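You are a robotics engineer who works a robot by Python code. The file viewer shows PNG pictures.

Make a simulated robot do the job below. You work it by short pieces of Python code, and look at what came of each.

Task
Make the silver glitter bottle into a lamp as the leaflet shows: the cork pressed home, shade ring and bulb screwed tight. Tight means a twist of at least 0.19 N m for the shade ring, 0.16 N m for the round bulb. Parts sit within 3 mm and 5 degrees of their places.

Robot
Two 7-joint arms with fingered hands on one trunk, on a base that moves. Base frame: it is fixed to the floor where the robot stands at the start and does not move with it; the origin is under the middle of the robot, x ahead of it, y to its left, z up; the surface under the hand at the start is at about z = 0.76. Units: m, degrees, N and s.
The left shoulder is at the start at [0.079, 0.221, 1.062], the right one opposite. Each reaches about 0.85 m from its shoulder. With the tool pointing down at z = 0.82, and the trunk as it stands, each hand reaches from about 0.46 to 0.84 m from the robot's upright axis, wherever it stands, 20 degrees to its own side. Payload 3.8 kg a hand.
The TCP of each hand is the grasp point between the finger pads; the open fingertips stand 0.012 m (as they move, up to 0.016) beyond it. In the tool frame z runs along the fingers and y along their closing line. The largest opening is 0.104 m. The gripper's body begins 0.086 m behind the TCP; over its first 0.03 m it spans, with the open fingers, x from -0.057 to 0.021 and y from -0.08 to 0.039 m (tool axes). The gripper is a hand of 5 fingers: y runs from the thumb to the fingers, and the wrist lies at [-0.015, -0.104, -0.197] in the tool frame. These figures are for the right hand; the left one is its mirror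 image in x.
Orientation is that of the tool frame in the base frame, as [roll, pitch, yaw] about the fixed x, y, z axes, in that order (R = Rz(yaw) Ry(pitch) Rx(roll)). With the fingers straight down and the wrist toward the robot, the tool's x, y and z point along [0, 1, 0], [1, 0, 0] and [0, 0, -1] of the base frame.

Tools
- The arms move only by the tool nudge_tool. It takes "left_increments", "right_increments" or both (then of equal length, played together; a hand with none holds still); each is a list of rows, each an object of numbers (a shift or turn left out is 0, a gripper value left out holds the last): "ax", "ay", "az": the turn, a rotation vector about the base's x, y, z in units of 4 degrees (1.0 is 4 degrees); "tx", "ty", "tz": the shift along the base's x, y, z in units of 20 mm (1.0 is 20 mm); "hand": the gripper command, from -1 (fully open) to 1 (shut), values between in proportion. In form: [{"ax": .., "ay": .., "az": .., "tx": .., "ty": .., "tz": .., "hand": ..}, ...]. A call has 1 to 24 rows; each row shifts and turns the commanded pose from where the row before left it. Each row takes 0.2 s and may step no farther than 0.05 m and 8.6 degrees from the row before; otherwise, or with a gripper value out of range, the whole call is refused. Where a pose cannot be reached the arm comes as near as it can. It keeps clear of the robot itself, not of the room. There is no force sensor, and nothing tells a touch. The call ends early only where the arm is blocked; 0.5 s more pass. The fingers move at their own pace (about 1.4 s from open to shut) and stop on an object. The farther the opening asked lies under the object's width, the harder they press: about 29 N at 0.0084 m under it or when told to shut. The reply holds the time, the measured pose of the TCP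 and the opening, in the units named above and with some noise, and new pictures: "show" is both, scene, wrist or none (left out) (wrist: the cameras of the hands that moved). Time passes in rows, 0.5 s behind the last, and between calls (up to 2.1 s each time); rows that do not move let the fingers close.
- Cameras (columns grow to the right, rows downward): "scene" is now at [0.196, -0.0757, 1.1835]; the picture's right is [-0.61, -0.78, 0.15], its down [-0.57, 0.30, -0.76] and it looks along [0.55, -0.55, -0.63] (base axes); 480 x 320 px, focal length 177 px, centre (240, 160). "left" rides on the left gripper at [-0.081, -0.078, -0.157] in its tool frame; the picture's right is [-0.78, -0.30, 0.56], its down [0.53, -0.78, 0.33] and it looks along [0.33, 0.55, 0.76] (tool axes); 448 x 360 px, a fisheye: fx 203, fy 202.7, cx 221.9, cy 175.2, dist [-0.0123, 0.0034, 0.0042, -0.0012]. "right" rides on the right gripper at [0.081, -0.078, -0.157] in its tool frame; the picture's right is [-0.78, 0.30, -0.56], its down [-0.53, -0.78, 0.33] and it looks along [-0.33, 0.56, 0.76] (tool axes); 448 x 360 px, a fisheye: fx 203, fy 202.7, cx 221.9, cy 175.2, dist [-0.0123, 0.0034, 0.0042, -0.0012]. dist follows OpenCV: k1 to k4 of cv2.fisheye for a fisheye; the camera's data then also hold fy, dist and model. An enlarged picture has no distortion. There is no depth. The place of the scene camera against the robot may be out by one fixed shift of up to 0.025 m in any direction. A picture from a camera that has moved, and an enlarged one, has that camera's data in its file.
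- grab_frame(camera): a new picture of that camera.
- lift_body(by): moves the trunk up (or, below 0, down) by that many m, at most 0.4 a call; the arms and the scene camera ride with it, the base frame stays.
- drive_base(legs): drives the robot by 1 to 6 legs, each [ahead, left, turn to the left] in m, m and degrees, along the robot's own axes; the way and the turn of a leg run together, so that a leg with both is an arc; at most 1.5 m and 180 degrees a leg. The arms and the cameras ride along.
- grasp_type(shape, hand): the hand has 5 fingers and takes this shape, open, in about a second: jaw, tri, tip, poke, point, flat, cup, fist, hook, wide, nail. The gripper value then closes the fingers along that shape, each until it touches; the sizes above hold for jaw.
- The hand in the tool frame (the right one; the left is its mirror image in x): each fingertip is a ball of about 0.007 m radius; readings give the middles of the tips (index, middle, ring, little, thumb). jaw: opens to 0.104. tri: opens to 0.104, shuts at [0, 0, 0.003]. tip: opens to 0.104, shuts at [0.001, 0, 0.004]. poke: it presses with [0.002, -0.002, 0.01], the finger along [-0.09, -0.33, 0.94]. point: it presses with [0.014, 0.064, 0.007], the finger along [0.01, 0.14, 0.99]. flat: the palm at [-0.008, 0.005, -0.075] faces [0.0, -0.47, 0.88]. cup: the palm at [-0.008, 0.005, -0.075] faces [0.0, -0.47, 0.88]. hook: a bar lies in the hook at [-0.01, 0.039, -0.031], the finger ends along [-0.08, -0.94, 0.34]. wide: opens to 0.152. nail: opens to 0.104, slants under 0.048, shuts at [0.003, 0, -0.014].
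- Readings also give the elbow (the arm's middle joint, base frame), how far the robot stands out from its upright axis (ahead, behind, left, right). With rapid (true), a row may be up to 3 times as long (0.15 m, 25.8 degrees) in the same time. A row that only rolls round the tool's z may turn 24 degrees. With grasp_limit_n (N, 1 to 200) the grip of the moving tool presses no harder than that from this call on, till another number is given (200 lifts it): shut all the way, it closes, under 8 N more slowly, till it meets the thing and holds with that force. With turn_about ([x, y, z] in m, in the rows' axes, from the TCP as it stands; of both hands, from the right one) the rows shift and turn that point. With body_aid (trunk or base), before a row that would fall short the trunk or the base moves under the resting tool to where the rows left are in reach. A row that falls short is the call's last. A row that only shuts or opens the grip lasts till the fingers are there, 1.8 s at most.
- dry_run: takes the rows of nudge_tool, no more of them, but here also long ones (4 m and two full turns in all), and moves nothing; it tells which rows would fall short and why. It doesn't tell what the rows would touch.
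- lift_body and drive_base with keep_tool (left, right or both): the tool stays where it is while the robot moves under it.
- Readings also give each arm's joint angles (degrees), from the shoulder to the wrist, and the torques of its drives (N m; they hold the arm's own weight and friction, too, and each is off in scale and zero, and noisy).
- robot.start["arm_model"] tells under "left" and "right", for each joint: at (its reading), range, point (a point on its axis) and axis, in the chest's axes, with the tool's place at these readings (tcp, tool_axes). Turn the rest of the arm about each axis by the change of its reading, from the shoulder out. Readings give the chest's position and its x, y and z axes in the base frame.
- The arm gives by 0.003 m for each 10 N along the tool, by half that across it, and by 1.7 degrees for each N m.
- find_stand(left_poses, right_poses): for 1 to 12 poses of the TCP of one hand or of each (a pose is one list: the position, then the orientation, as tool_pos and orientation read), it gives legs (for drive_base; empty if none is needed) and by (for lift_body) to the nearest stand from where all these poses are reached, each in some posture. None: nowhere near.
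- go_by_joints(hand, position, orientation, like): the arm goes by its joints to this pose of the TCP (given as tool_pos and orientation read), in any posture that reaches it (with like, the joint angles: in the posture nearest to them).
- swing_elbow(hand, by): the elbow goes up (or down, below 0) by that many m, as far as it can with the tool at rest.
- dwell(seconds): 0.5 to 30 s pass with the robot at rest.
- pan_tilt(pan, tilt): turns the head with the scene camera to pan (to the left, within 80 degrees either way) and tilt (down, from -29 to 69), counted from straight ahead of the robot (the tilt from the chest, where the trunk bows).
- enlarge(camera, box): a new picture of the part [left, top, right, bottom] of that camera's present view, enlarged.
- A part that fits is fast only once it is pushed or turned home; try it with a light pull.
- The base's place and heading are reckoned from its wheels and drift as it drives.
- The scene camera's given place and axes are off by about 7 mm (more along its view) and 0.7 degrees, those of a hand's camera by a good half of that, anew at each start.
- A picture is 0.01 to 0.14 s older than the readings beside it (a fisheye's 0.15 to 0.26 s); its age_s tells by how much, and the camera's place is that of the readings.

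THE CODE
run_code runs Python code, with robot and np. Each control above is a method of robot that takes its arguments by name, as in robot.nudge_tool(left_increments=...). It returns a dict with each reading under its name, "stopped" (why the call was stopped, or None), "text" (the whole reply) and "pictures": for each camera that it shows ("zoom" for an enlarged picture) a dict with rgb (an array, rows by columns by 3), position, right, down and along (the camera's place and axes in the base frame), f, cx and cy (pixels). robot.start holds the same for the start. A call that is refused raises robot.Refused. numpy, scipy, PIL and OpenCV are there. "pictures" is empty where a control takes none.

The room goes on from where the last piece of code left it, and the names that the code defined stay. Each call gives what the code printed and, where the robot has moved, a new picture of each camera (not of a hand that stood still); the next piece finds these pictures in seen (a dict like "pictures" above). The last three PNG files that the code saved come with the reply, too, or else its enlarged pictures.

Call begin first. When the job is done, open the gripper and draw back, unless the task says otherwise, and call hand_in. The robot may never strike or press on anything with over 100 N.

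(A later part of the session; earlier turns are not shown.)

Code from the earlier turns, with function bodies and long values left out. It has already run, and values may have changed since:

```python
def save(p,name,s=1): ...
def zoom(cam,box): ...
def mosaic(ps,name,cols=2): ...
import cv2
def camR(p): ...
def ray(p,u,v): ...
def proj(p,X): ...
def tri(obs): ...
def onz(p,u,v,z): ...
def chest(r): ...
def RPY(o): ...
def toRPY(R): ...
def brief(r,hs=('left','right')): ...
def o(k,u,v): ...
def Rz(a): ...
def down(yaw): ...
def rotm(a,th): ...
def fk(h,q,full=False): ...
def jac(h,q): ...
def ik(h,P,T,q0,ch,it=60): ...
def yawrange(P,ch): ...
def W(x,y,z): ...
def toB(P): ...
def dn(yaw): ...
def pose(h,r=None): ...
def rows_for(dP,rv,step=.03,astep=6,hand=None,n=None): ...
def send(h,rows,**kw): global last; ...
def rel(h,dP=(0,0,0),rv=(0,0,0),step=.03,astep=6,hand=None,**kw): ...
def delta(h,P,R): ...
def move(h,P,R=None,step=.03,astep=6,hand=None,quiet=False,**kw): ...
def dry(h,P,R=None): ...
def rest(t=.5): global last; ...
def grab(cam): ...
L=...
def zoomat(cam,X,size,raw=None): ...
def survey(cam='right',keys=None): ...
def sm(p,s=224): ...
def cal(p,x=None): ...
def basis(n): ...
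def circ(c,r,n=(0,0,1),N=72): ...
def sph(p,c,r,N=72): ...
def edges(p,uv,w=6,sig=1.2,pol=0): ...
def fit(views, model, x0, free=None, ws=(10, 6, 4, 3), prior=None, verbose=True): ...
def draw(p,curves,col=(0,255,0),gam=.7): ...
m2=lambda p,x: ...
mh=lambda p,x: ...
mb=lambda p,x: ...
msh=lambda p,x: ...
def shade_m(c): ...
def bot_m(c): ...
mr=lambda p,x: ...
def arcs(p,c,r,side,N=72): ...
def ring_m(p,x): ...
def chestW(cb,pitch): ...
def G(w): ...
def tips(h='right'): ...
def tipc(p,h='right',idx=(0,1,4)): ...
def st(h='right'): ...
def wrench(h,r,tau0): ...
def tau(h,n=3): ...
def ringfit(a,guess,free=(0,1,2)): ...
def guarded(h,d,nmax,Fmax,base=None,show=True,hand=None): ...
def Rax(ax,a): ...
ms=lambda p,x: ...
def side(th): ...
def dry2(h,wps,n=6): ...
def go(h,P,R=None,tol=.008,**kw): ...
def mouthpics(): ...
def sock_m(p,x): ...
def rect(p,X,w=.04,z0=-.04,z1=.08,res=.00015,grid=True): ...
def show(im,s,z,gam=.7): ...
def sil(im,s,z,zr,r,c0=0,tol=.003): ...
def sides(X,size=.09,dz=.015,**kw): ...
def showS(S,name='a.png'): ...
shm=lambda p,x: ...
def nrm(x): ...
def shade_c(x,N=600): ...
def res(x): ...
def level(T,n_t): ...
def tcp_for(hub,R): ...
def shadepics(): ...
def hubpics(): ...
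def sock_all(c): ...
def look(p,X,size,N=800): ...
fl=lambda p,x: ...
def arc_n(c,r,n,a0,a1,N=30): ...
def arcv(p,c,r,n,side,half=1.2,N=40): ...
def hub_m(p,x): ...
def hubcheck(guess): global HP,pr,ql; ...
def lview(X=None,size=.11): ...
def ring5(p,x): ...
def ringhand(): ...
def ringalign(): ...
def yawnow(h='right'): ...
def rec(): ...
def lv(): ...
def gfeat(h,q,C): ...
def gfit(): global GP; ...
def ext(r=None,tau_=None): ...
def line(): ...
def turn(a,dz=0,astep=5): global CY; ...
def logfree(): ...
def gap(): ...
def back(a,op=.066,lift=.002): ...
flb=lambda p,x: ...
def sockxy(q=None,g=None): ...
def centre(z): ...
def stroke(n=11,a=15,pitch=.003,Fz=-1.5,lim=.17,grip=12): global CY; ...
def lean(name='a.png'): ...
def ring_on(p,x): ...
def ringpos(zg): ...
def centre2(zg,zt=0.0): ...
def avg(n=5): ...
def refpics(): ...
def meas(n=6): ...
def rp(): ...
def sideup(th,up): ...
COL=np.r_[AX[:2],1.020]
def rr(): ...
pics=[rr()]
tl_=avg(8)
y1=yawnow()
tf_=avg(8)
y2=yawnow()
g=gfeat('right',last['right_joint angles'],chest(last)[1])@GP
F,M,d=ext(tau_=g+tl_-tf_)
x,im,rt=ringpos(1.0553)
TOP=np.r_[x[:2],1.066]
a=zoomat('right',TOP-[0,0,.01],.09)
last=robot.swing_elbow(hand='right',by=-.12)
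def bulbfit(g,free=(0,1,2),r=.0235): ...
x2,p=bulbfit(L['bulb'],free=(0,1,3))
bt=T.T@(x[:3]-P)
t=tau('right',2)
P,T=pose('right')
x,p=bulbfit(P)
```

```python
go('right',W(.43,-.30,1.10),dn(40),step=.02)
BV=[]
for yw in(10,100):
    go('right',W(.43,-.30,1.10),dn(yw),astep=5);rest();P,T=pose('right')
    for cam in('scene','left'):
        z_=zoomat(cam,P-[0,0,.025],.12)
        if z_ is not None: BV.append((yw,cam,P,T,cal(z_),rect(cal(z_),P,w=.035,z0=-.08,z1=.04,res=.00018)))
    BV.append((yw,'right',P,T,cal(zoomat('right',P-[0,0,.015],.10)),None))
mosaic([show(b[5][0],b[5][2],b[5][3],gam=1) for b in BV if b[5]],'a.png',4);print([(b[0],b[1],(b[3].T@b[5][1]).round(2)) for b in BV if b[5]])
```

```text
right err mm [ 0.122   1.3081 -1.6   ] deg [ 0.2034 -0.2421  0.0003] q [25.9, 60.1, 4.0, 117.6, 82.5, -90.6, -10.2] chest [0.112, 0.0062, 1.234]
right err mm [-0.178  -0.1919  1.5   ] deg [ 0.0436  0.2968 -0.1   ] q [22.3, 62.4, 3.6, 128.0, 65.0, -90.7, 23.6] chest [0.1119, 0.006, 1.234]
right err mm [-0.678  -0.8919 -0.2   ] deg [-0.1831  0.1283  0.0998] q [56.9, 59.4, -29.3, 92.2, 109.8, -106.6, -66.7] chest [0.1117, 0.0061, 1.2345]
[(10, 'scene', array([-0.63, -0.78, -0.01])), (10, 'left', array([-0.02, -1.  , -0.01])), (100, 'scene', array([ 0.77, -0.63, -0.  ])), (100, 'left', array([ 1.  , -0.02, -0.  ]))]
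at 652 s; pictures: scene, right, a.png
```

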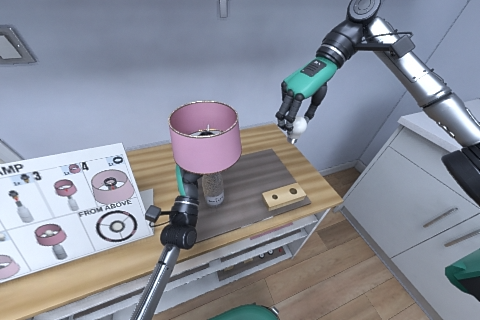

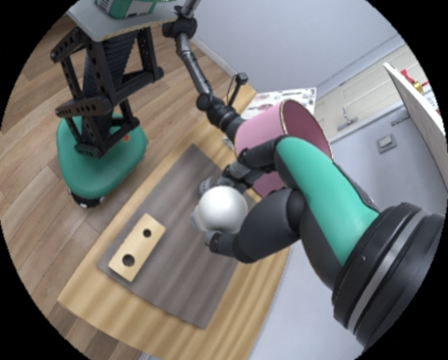

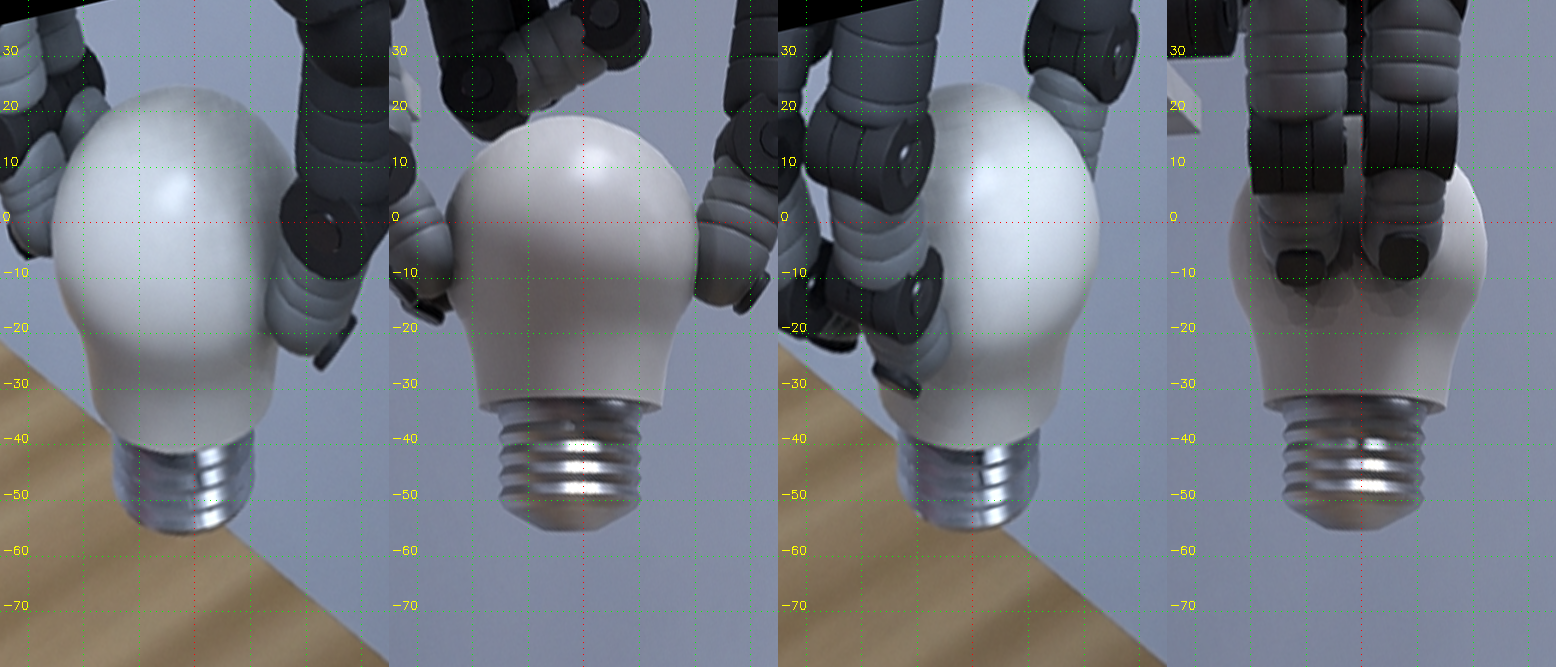

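```python
TOP=np.array([.5677,-.2442,1.066])
wps=[(W(.45,-.29,1.20),dn(70)),(np.r_[TOP[:2],1.20],dn(70)),(np.r_[TOP[:2],1.15],dn(100)),(np.r_[TOP[:2],1.10],dn(115))]
dry2('right',wps,5)
go('right',*wps[0],step=.02);go('right',*wps[1],step=.02);rest()
a=zoomat('right',TOP+[0,0,.02],.14);p=cal(a)
x=fit([p],ring_on,np.r_[TOP[:2],1.0553,1.066],ws=(12,8,5,3));save(draw(p,ring_on(p,x),gam=.6),'a.png',1.8)
```

```text
every row is in reach
right fingertips at the last pose, as now bent (base frame): [[0.557, -0.219, 1.096], [0.574, -0.217, 1.096], [0.593, -0.246, 1.165], [0.605, -0.244, 1.17], [0.572, -0.271, 1.097]]
right err mm [ 1.256  -1.9161 -1.6   ] deg [0.1405 0.0161 0.1001] q [68.9, 59.2, -27.4, 94.7, 104.1, -102.3, -34.0] chest [0.1118, 0.0061, 1.2344]
right err mm [-0.1 -0.2  0.3] deg [ 0.2024  0.095  -0.1998] q [81.2, 32.9, -42.7, 89.6, 89.7, -94.8, -18.0] chest [0.1104, 0.0052, 1.2306]
fit [ 0.5672 -0.2438  1.0563  1.0671] med px 0.24 n 185
at 656 s; pictures: scene, right, a.png
```

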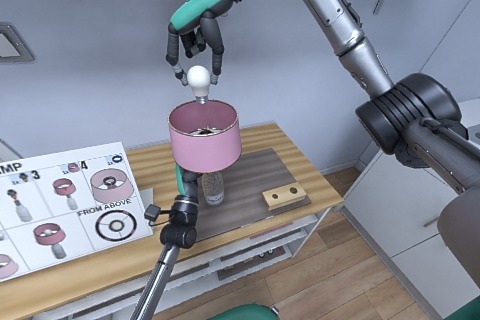

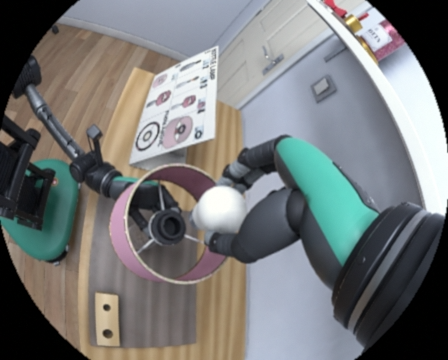

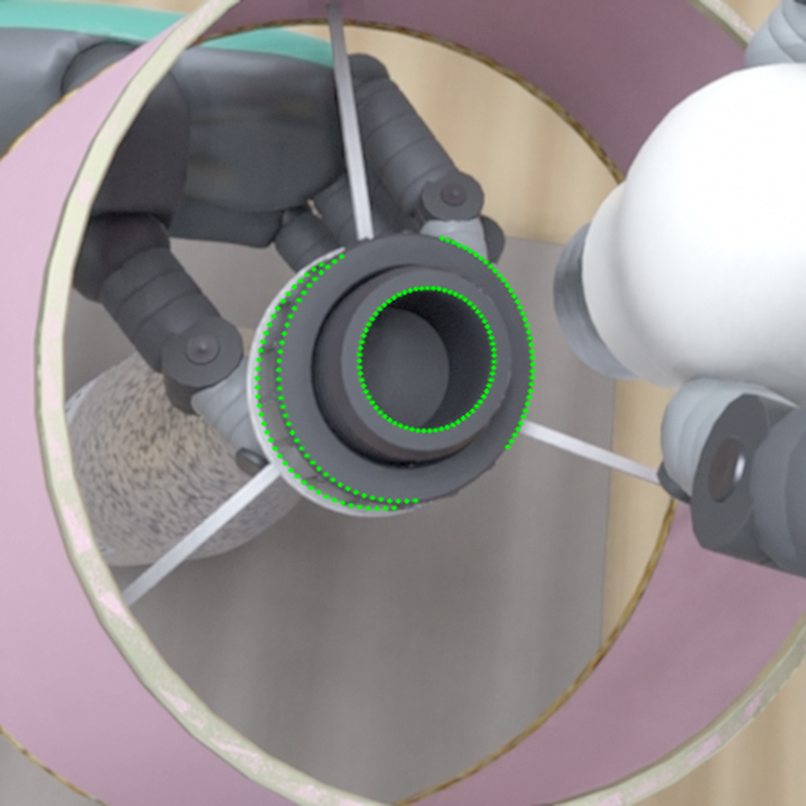

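```python
TOP[:2]=[.5675,-.2441];BASE_T=np.array([-.0003,.0009,0])
R=dn(115);go('right',np.r_[TOP[:2],1.17]-R@BASE_T,R)
go('right',np.r_[TOP[:2],1.129]-R@BASE_T,R,step=.01);rest()
def ring_near(p,x):
    c=x[:3];n=[0,0,1]
    return [(arcv(p,c-[0,0,.0129],.0279,n,'near',1.4),0),(arcv(p,c,.0271,n,'near',1.5),0),(arcv(p,c+[0,0,.0108],.0143,n,'near',1.3),0),(arcv(p,c,.0208,n,'near',1.3),0)]
def bulbalign():
    P,T=pose('right');p=cal(zoomat('right',P-[0,0,.05],.10))
    x=fit([p],ring_near,np.r_[TOP[:2],1.0555],ws=(12,8,5,3),prior=lambda x:np.array([(x[2]-1.0555)/.0003]))
    print('axis in tool mm',(T.T@(x[:3]-P)*1000).round(1))
    cs=[circ(P+T@(BASE_T+[0,0,z]),r,-T[:,2]) for z,r in[(.049,.0128),(.033,.0165)]]
    save(draw(p,ring_near(p,x)+cs,gam=.6),'a.png',1.8);return x,T.T@(x[:3]-P)
x,at=bulbalign();st()
```

```text
right err mm [-2.1946  0.5715  1.7   ] deg [ 0.0228 -0.1987  0.1   ] q [87.7, 24.7, -52.5, 66.6, 107.5, -107.7, -64.7] chest [0.1104, 0.0049, 1.2302]
right err mm [ 0.9054  0.3715 -0.5   ] deg [ 0.122  -0.1874  0.1998] q [82.6, 26.8, -52.7, 70.7, 105.7, -104.8, -65.8] chest [0.1103, 0.0049, 1.2303]
fit [ 0.5683 -0.2429  1.0556] med px 0.25 n 155
axis in tool mm [-2.5  2.4 74.1]
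[0.5664, -0.2454, 1.1297] [-179.9, -0.2, -173.6] w 0.0357 tau [18.62, 0.77, 6.13, 1.15, 0.69, 0.23, -0.09]
at 660 s; pictures: scene, right, a.png
```

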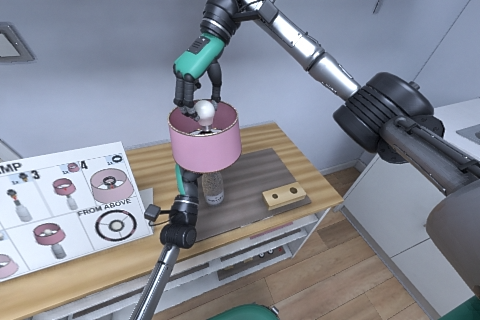

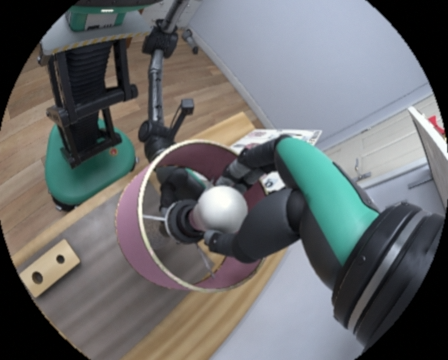

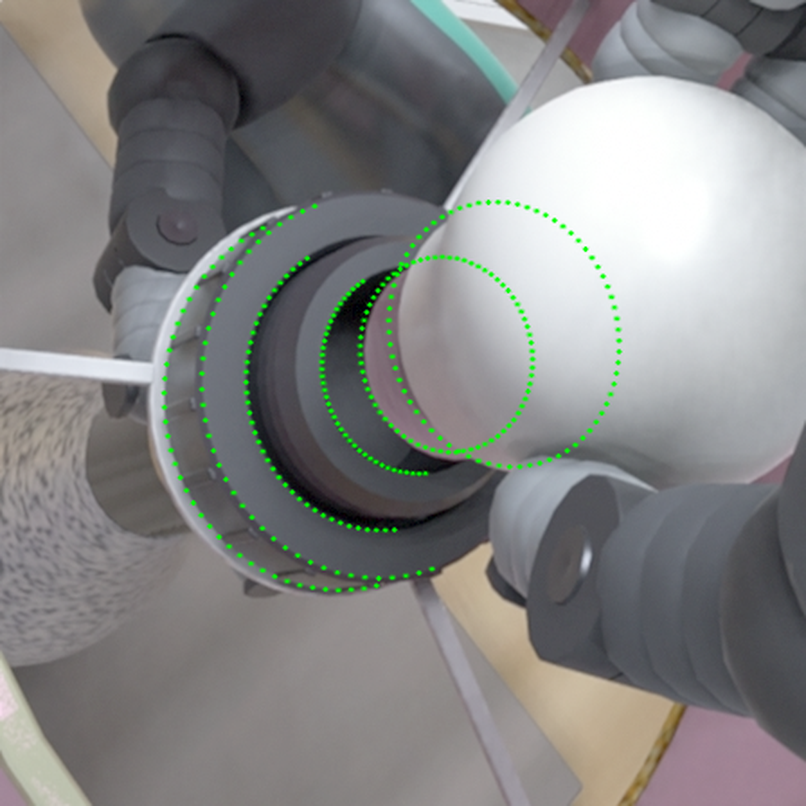

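```python
P,T=pose('right');rel('right',T@np.array([-.0015,.0013,0]));rel('right',(0,0,-.005))
for i in range(3): rest();logfree()
gfit()
hit,tb=guarded('right',(0,0,-.002),14,3.0)
rest();x,at=bulbalign();st()
```

```text
grav resid [0.334 0.348 0.167 0.193 0.045 0.057 0.031]
0 F [0.2 0.1 0.3] M [-0.01  0.    0.01] [0.5666, -0.2457, 1.1228] [-179.9, -0.2, -173.6] 0.0357
1 F [-0.7 -0.1  0.1] M [ 0.07 -0.17 -0.12] [0.5665, -0.2439, 1.1219] [-179.9, -0.2, -173.6] 0.0357
2 F [ 0.2 -0.5  0.2] M [ 0.09  0.02 -0.01] [0.5671, -0.2446, 1.1185] [-179.9, -0.2, -173.6] 0.0357
3 F [-0.3 -0.7 -0.4] M [ 0.17 -0.08 -0.  ] [0.5678, -0.2444, 1.1177] [-179.9, -0.2, -173.6] 0.0357
4 F [ 0.3 -0.4 -0.2] M [ 0.1  -0.05 -0.01] [0.5682, -0.2438, 1.1155] [-179.9, -0.2, -173.6] 0.0357
5 F [ 0.6 -1.1 -0.4] M [0.07 0.14 0.08] [0.5676, -0.2447, 1.1137] [-179.9, -0.2, -173.6] 0.0357
6 F [-0.9 -0.6 -0.1] M [ 0.02 -0.25 -0.09] [0.5669, -0.2436, 1.1109] [-179.9, -0.2, -173.6] 0.0357
7 F [-1.3 -0.9 -0.7] M [ 0.09 -0.28 -0.14] [0.569, -0.2436, 1.1091] [180.0, -0.2, -173.6] 0.0352
8 F [ 0.3 -2.  -0.5] M [0.1  0.01 0.  ] [0.5681, -0.2441, 1.1074] [180.0, -0.2, -173.6] 0.0352
9 F [ 1.6 -1.9 -0.9] M [-0.07  0.19  0.13] [0.5685, -0.2446, 1.1061] [180.0, -0.2, -173.6] 0.035
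10 F [-0.8 -2.9 -4.4] M [ 0.13 -0.03  0.02] [0.5672, -0.2439, 1.1063] [179.9, 0.0, -173.6] 0.0354
fit [ 0.5673 -0.2435  1.0578] med px 0.26 n 153
axis in tool mm [-0.2  0.4 48.5]
[0.5672, -0.244, 1.1063] [179.9, 0.0, -173.6] w 0.0354 tau [16.37, 2.39, 4.58, 0.56, -0.08, -0.27, -0.1]
at 671 s; pictures: scene, right, a.png
```

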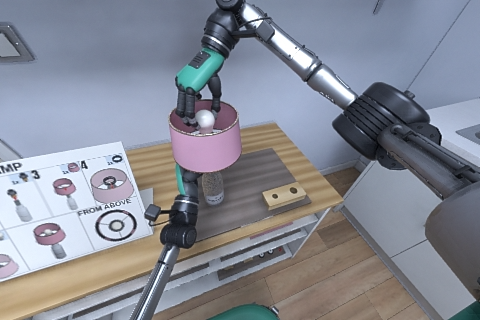

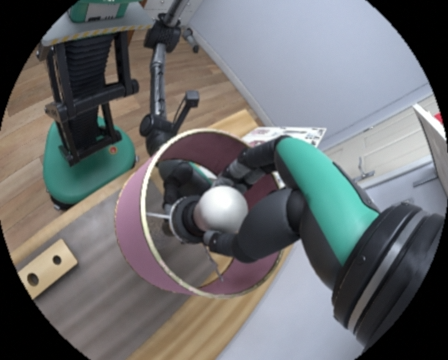

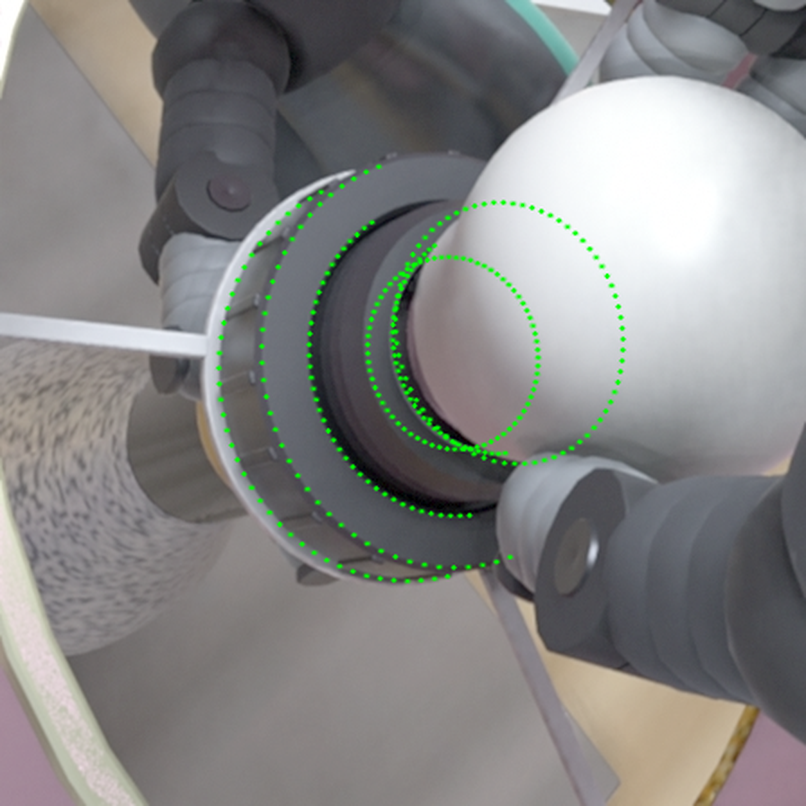

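```python
rel('right',(0,.0008,.0005));CY=yawnow();PL0=pose('left')[0];L['top']=TOP.copy()
done,ang=stroke(n=11,a=15,pitch=.0036,Fz=-2.5,lim=.16,grip=12);print(done,ang)
rest();x,at=bulbalign();st()
```

```text
yaw 114.8 lag 0.00 P [-0.6  0.7 40.2] F [-1.4 -0.8 -4.4] M [-0.02 -0.04 -0.04] d7 0.01 w 0.0354 L [0. 0. 0.]
yaw 100.5 lag 0.70 P [ 0.4  1.8 39.5] F [-0.8 -0.2 -4.1] M [ 0.07 -0.13 -0.11] d7 0.01 w 0.0354 L [0. 0. 0.]
yaw 85.3 lag 0.50 P [ 0.7  1.4 39.3] F [ 0.1 -0.5 -3.2] M [-0.04 -0.05 -0.08] d7 -0.01 w 0.0361 L [ 0.1 -0.1  0. ]
yaw 70.2 lag 0.40 P [ 1.2 -0.5 38. ] F [ 0.2  0.3 -3.3] M [-0.03 -0.12 -0.12] d7 0.00 w 0.0366 L [0.1 0.  0. ]
yaw 55.1 lag 0.30 P [ 1.2 -0.8 37.7] F [ 0.5 -0.6 -3.4] M [-0.03  0.05 -0.08] d7 0.01 w 0.0367 L [0.2 0.  0.1]
yaw 40.2 lag 0.40 P [ 0.6  0.8 39.1] F [-1.  -0.1 -1.5] M [-0.13 -0.05 -0.15] d7 0.02 w 0.0372 L [0.  0.  0.1]
yaw 25.0 lag 0.20 P [ 0.9  0.9 38.7] F [ 0.4  0.4 -2.8] M [-0.13 -0.04 -0.17] d7 0.04 w 0.0372 L [0.2 0.1 0.1]
yaw 10.1 lag 0.30 P [ 0.7  0.7 37.1] F [ 0.2 -0.2 -3.1] M [ 0.07 -0.16  0.02] d7 0.01 w 0.037 L [0.2 0.1 0.1]
yaw -4.9 lag 0.30 P [ 0.6  0.7 36.9] F [ 0.4  0.1 -2.9] M [-0.21 -0.07 -0.15] d7 0.01 w 0.037 L [0.2 0.2 0.1]
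yaw -19.8 lag 0.40 P [ 1.1  1.  36.9] F [ 1.5  0.  -0.5] M [ 0.03  0.1  -0.12] d7 0.11 w 0.037 L [0.4 0.3 0.2]
yaw -35.0 lag 0.20 P [ 0.8  0.6 36.8] F [ 0.4 -0.4 -1.5] M [ 0.07 -0.11  0.02] d7 0.06 w 0.0369 L [0.4 0.1 0.2]
yaw -49.8 lag 0.40 P [ 0.5  0.6 36.6] F [ 0.2 -0.4  0.5] M [-0.03  0.01 -0.  ] d7 0.00 w 0.0369 L [0.3 0.3 0.2]
False 165
fit [ 0.57   -0.2351  1.0735] med px 0.98 n 125
axis in tool mm [ 5.6 -7.  30. ]
[0.5674, -0.2438, 1.1035] [-179.7, 0.0, 21.9] w 0.0369 tau [15.89, 1.87, 6.66, -2.04, -0.68, -0.33, -0.08]
at 683 s; pictures: scene, right, a.png
```

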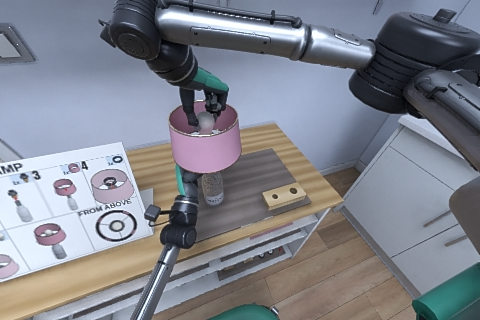

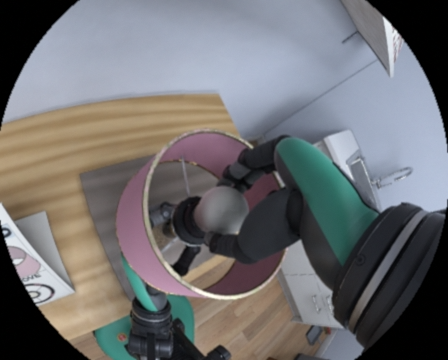

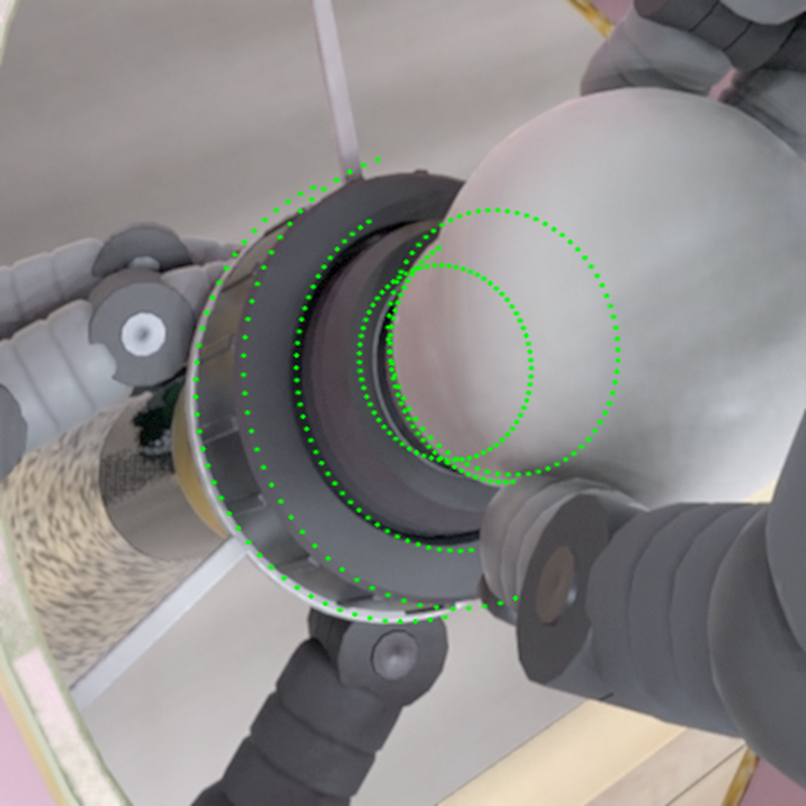

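```python
back(165,op=.058,lift=0.0005)
def bulb_on(p,x):
    S=sph(p,np.r_[x[:2],x[3]],.0236,90);P,T=pose('right');uv=proj(p,S);c=uv.mean(0);a=np.degrees(np.arctan2(-(uv[:,1]-c[1]),uv[:,0]-c[0]))
    if '_m' not in p: p['_m']=(a>15)&(a<160)
    return ring_near(p,x[:3])[:2]+ring_near(p,x[:3])[3:]+[(S[p['_m']][np.argsort(a[p['_m']])],-1)]
def bulbpos(zg):
    rest();P,T=pose('right');p=cal(zoomat('right',P-[0,0,.022],.115))
    x=fit([p],bulb_on,np.r_[TOP[:2],1.0555,zg],free=[0,1,3],ws=(14,9,6,4,3),verbose=False)
    bt=T.T@(np.r_[x[:2],x[3]]-P);print('BULB axis',x[:2],'centre above ring top mm %.2f'%((x[3]-x[2])*1000),'in tool',(bt*1000).round(1))
    return x,draw(p,bulb_on(p,x),gam=.7),bt
x,im,bt=bulbpos(1.101);mosaic([cv2.resize(im,(800,800)),cv2.resize(zoomat('scene',TOP+[0,0,.03],.17)['rgb'],(800,533))],'a.png')
```

```text
grav resid [0.326 0.347 0.167 0.19  0.048 0.057 0.032]
BULB axis [ 0.5681 -0.2423] centre above ring top mm 47.15 in tool [0.8 1.  0.9]
at 693 s; pictures: scene, right, a.png
```

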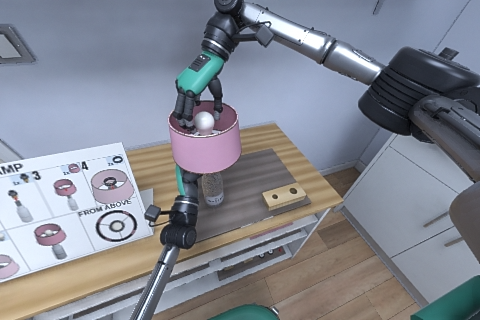

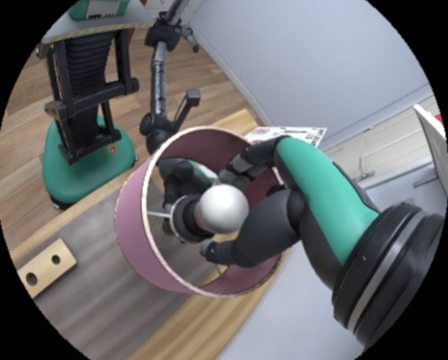

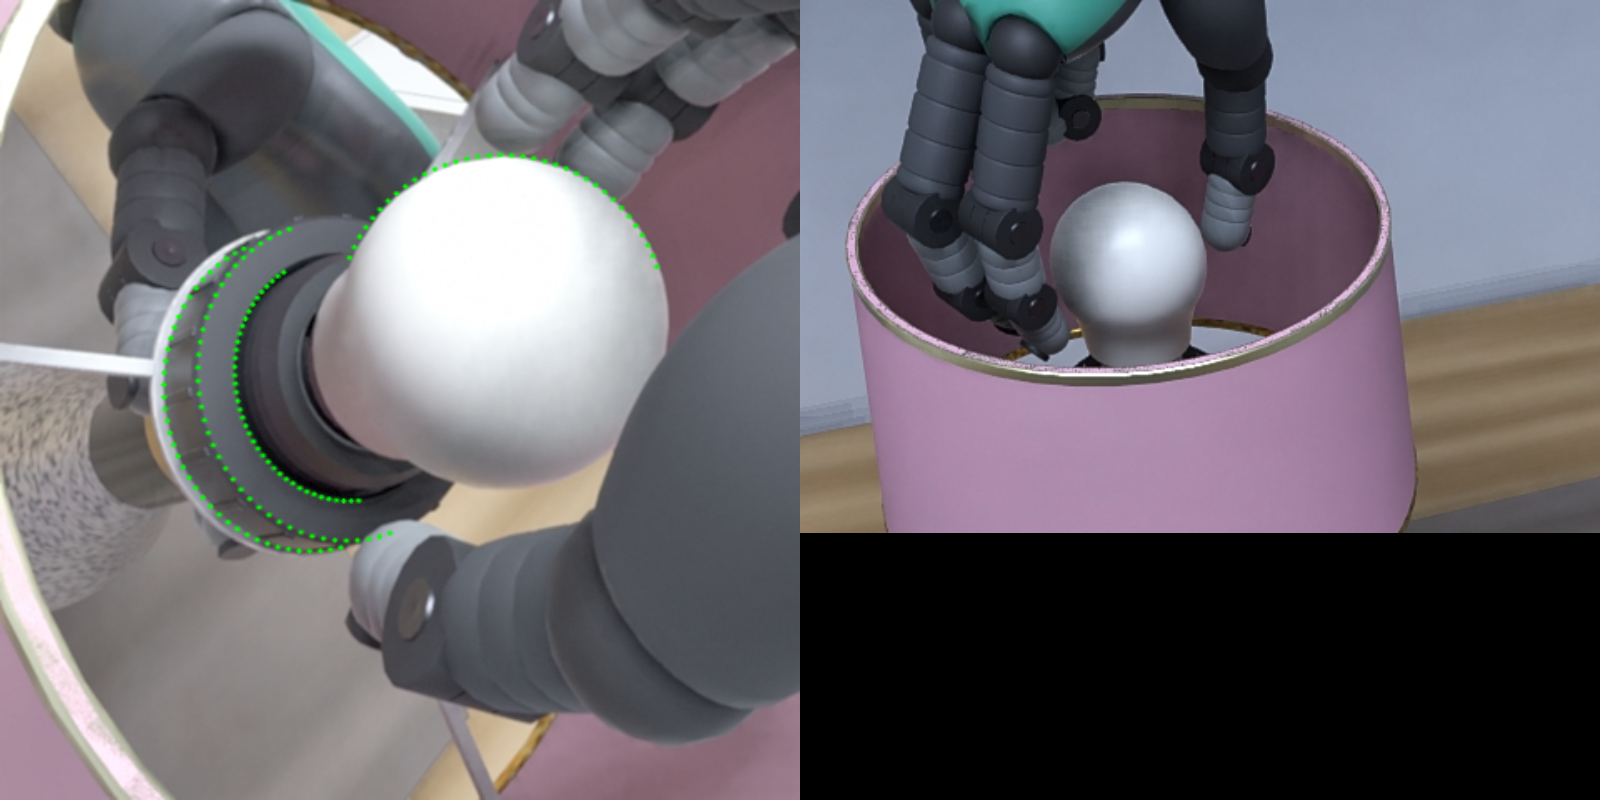

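```python
def bulb_cycle(n=11,a=15,lim=.14):
    global x,im,bt
    P,T=pose('right');rel('right',T@(bt-[0,0,.003]),step=.004)
    done,ang=stroke(n=n,a=a,pitch=.0036,Fz=-1.5,lim=lim,grip=12);print(done,ang)
    if not done:
        back(ang,op=.058,lift=0.0005);x,im,bt=bulbpos(x[3]-.0016)
        pics.extend([cv2.resize(im,(500,500)),cv2.resize(zoomat('scene',TOP+[0,0,.03],.10)['rgb'],(750,500))])
    return done
pics=[]
for k in range(2):
    done=bulb_cycle()
    if done:break
if pics:mosaic(pics,'a.png',2)
```

```text
yaw 114.9 lag 0.10 P [-0.6  2.6 38.1] F [ 0.1 -0.7  2.3] M [ 0.18 -0.    0.  ] d7 -0.01 w 0.0362 L [ 0.7 -0.1 -0.2]
yaw 100.2 lag 0.40 P [ 0.   2.3 38.3] F [ 0.7 -1.2  4.3] M [ 0.06 -0.02  0.03] d7 -0.03 w 0.0358 L [ 0.8 -0.3 -0.2]
yaw 85.0 lag 0.20 P [-0.3  2.2 38.1] F [ 0.2 -1.1  4.1] M [-0.01  0.09  0.  ] d7 0.05 w 0.0358 L [ 1.7 -0.8 -0.6]
yaw 69.9 lag 0.10 P [-0.1  2.3 37.9] F [-0.2 -1.4  4.8] M [0.07 0.01 0.05] d7 -0.01 w 0.0359 L [ 1.7 -0.8 -0.5]
yaw 55.1 lag 0.30 P [-0.8  2.8 37.9] F [-2.6  0.1  4.9] M [-0.12 -0.08 -0.15] d7 0.12 w 0.0357 L [-0.3  0.6  0.3]
yaw 40.0 lag 0.20 P [-0.7  2.5 37.6] F [-0.8  0.5  4. ] M [-0.1   0.04 -0.11] d7 0.10 w 0.0351 L [-0.2  0.6  0.3]
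yaw 25.0 lag 0.20 P [-0.6  2.8 37.5] F [0.2 1.1 3.8] M [-0.    0.07  0.02] d7 0.06 w 0.0348 L [-0.1  0.5  0.4]
yaw 9.9 lag 0.10 P [ 0.8  3.6 38.3] F [-0.7  1.7  5. ] M [-0.05 -0.01 -0.1 ] d7 0.14 w 0.0347 L [-0.1  0.7  0.4]
True 105
at 703 s; pictures: scene, right
```

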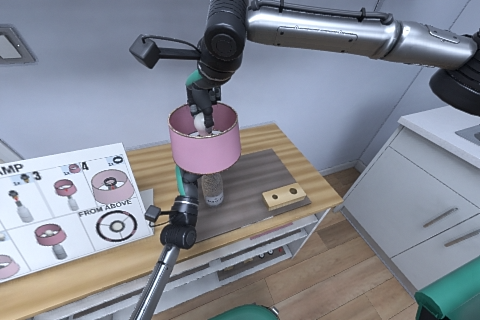

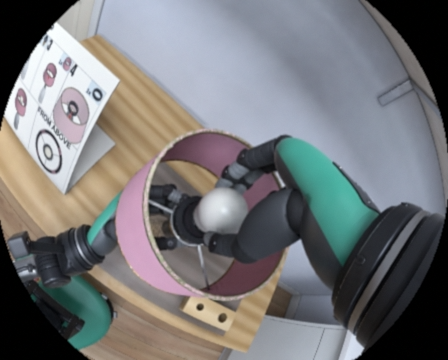

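```python
ta=avg(5);F,M,d=ext(tau_=ta);print(F.round(1),M.round(2),d.round(2));st();st('left');print(last['right_fingertips'])
P,T=pose('right');i1=draw(zoomat('right',P-[0,0,.02],.115),[],gam=.6);s1=zoomat('scene',TOP+[0,0,.03],.13);l1=draw(look(cal(zoomat('left',COL,.2)),COL,.16,N=448),[],gam=.6)
send('right',[{'hand':G(.058)}]);tb_=avg(5);F,M,d=ext(tau_=tb_);print(F.round(1),M.round(2),d.round(2));st();st('left')
i2=draw(zoomat('right',P-[0,0,.02],.115),[],gam=.6);s2=zoomat('scene',TOP+[0,0,.03],.13);l2=draw(look(cal(zoomat('left',COL,.2)),COL,.16,N=448),[],gam=.6)
mosaic([i1,s1,l1,i2,s2,l2],'a.png',3)
```

```text
[0.2 1.  4.8] [ 0.   -0.02 -0.04] [ 2.47 -0.2   2.12 -0.08 -0.28  0.48  0.11]
[0.5687, -0.2407, 1.1042] [-179.7, -0.1, 81.5] w 0.035 tau [17.61, -0.02, 9.66, -2.69, -0.99, 0.68, 0.02]
[0.5684, -0.244, 1.0197] [-0.3, 64.8, -84.6] w 0.021 tau [8.36, -5.91, 0.88, 7.44, -0.33, 0.53, -0.22]
[[0.009, 0.0246, 0.0044], [-0.0089, 0.0247, 0.0046], [-0.0253, -0.0043, -0.0661], [-0.0374, -0.0064, -0.0703], [0.0002, -0.0278, 0.0025]]
[-0.2 -0.1  0.2] [0.01 0.01 0.02] [ 0.25  0.01  0.02  0.01  0.03 -0.   -0.01]
[0.5684, -0.2418, 1.1022] [-179.8, -0.1, 81.5] w 0.0577 tau [15.03, 0.45, 7.45, -2.64, -0.6, 0.31, -0.1]
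[0.5682, -0.2439, 1.0198] [-0.6, 64.8, -84.8] w 0.021 tau [8.18, -5.15, 0.9, 6.96, -0.46, 0.69, -0.17]
at 711 s; pictures: scene, right, a.png
```

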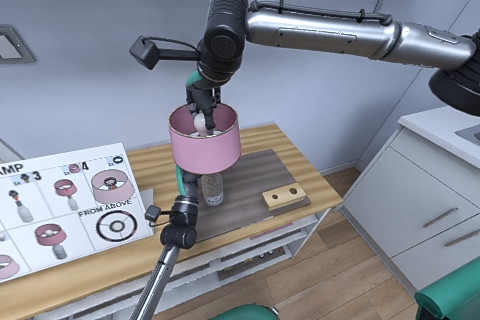

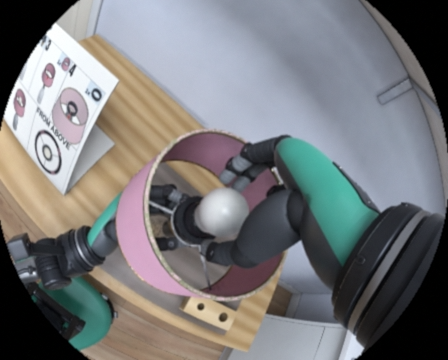

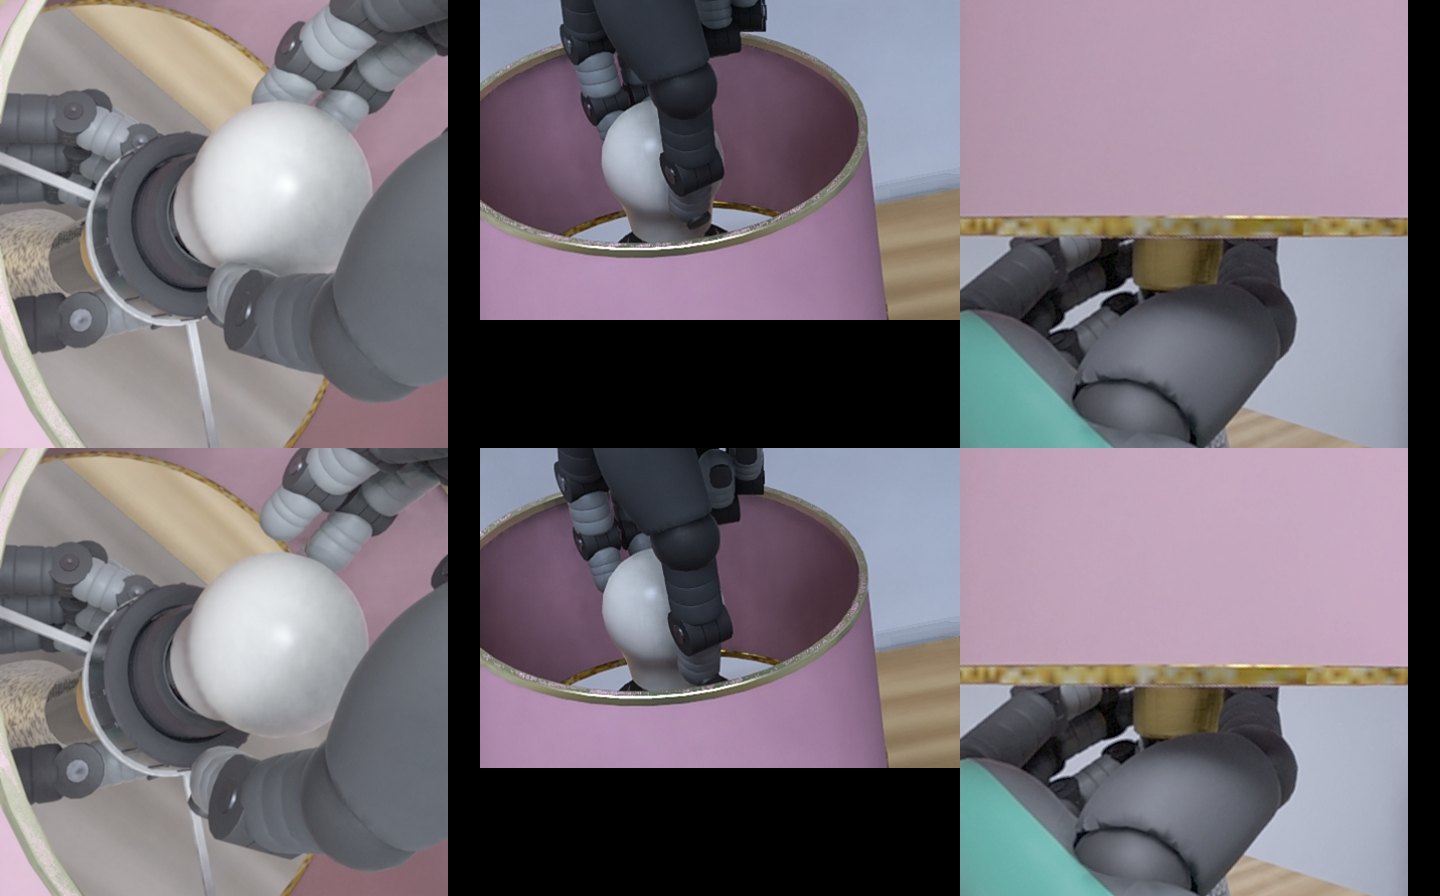

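```python
back(105,op=.058,lift=0.0005);x,im,bt=bulbpos(1.101)
mosaic([cv2.resize(im,(800,800)),cv2.resize(zoomat('scene',TOP+[0,0,.03],.17)['rgb'],(800,533))],'a.png');st()
```

```text
grav resid [0.326 0.343 0.165 0.19  0.049 0.058 0.034]
BULB axis [ 0.5675 -0.2418] centre above ring top mm 47.04 in tool [0.5 1.3 1. ]
[0.5681, -0.2431, 1.1035] [-180.0, 0.2, -173.5] w 0.0577 tau [18.48, 1.39, 6.93, -0.56, 0.69, 0.18, -0.05]
at 717 s; pictures: scene, right, a.png
```

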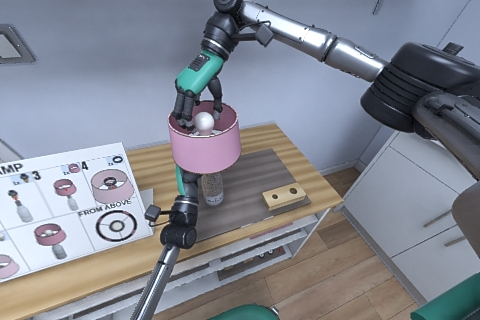

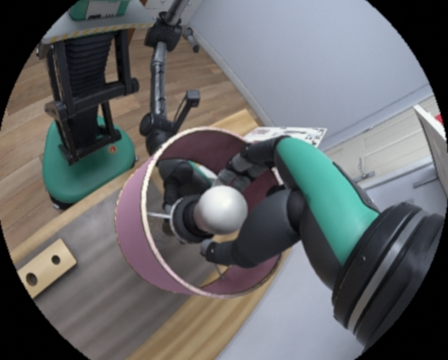

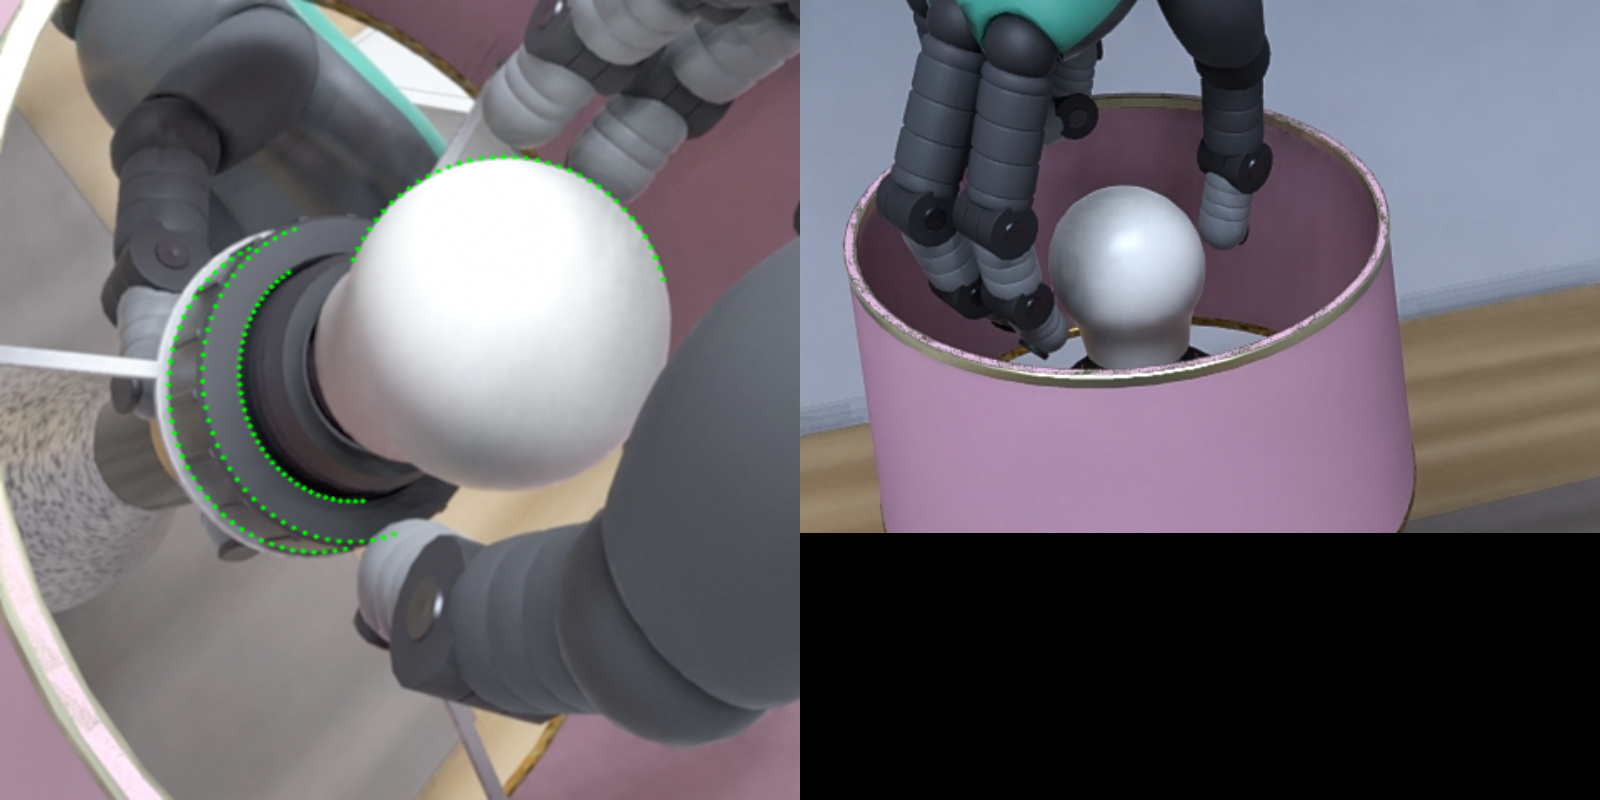

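```python
def bulbh():
    p=cal(zoomat('scene',TOP+[0,0,.035],.11));d=TOP-p['position'];d[2]=0;d/=np.linalg.norm(d);e=np.array([d[1],-d[0],0])
    def top(p,x):
        S=sph(p,TOP+e*x[0]+[0,0,x[1]],.0236,90);i=np.argsort(-S[:,2])[:44];S=S[i];return [(S[np.argsort(S@e)],-1)]
    y=fit([p],top,[0,BH[0]],ws=(16,10,6,4),verbose=False);BH[0]=y[1];print('   bulb centre above socket top (head cam) mm %.2f'%(y[1]*1000));return draw(p,top(p,y))
BH=[.036];pics=[bulbh()]
def stroke2(n=11,a=15,pitch=.0036,Fz=-1.5,grip=12,lim=-.15):
    global CY
    send('right',[{'hand':1}],grasp_limit_n=grip);F,M,d=line();f=F*.8
    for i in range(n):
        dP=np.r_[-np.clip(f[:2],-2,2)*.00018,-pitch*a/360+np.clip(Fz-f[2],-3,3)*.00022]
        rel('right',dP,rv=(0,0,-a),astep=5);CY-=a;F,M,d=line();f=.4*f+.6*F
        if d[6]>.11 or M[2]<-.17 or np.linalg.norm(F)>8:
            F,M,d=ext(tau_=avg(5));print('   avg F',F.round(1),'M',M.round(2),'d7 %.2f'%d[6])
            if M[2]<lim or np.linalg.norm(F)>8: return True,(i+1)*a
    return False,n*a
def cycle(n=11,a=15):
    global x,im,bt
    P,T=pose('right');rel('right',T@(bt-[0,0,.0055]),step=.004)
    done,ang=stroke2(n,a);print(done,ang)
    if not done:
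        back(ang,op=.058,lift=0.0005);x,im,bt=bulbpos(x[3]-.0016);pics.append(bulbh())
    return done
done=cycle();mosaic(pics,'a.png',3)
```

```text
bulb centre above socket top (head cam) mm 33.47
yaw 114.9 lag 0.10 P [-0.6  4.2 42.2] F [ 0.1  0.6 -0.2] M [ 0.14 -0.02 -0.01] d7 -0.02 w 0.0403 L [-0.1  0.4  0. ]
yaw 100.1 lag 0.30 P [ 0.7  3.1 41. ] F [ 0.5 -0.3  1.4] M [-0.    0.1   0.07] d7 -0.00 w 0.0386 L [ 0.   0.3 -0.1]
yaw 85.2 lag 0.40 P [ 0.2  3.1 40.9] F [-0.9  1.4  1. ] M [-0.08 -0.06 -0.12] d7 0.12 w 0.0385 L [-0.2  0.3 -0.2]
   avg F [-0.8  1.2  1.5] M [ 0.   -0.04 -0.04] d7 0.07
yaw 69.9 lag 0.10 P [ 0.3  3.2 40.5] F [0.2 0.8 0.8] M [-0.03 -0.13 -0.12] d7 0.05 w 0.0391 L [ 0.   0.2 -0.2]
yaw 55.3 lag 0.50 P [-1.8  3.3 41. ] F [-1.2  1.   0.9] M [-0.01 -0.14 -0.1 ] d7 0.08 w 0.0391 L [-0.3  0.4 -0.1]
yaw 40.2 lag 0.40 P [-1.5  3.  40.7] F [-0.8  0.3 -0.1] M [-0.15 -0.03 -0.14] d7 0.04 w 0.0393 L [-0.3  0.4  0. ]
yaw 25.2 lag 0.40 P [ 0.2  2.5 39. ] F [-1.3  0.3 -2.2] M [ 0.02 -0.08 -0.04] d7 0.03 w 0.0393 L [-0.4  0.4  0. ]
yaw 9.9 lag 0.10 P [ 1.5  2.7 38.5] F [ 0.4  1.  -2. ] M [-0.15 -0.07 -0.12] d7 0.04 w 0.0394 L [0.1 0.4 0. ]
yaw -5.0 lag 0.20 P [ 1.2  3.1 38.3] F [ 0.2  0.3 -0.6] M [-0.01  0.13 -0.03] d7 -0.01 w 0.0393 L [ 0.   0.6 -0.2]
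yaw -19.8 lag 0.40 P [ 0.2  3.6 38.3] F [-0.5  0.7 -0.5] M [ 0.06 -0.05  0.02] d7 0.03 w 0.0393 L [ 0.2  0.9 -0.2]
yaw -34.7 lag 0.50 P [-0.1  3.5 38.1] F [ 0.8  0.7 -0.8] M [ 0.02  0.12 -0.04] d7 0.01 w 0.0389 L [ 0.2  0.8 -0.2]
yaw -50.1 lag 0.10 P [-0.8  2.2 35.5] F [-1.1  1.   5.6] M [ 0.01 -0.11  0.  ] d7 0.08 w 0.0382 L [0.2 0.5 0.3]
False 165
grav resid [0.326 0.337 0.164 0.194 0.05  0.061 0.034]
BULB axis [ 0.568  -0.2401] centre above ring top mm 44.84 in tool [-0.2  1.2  4. ]
   bulb centre above socket top (head cam) mm 31.09
at 745 s; pictures: scene, a.png
```

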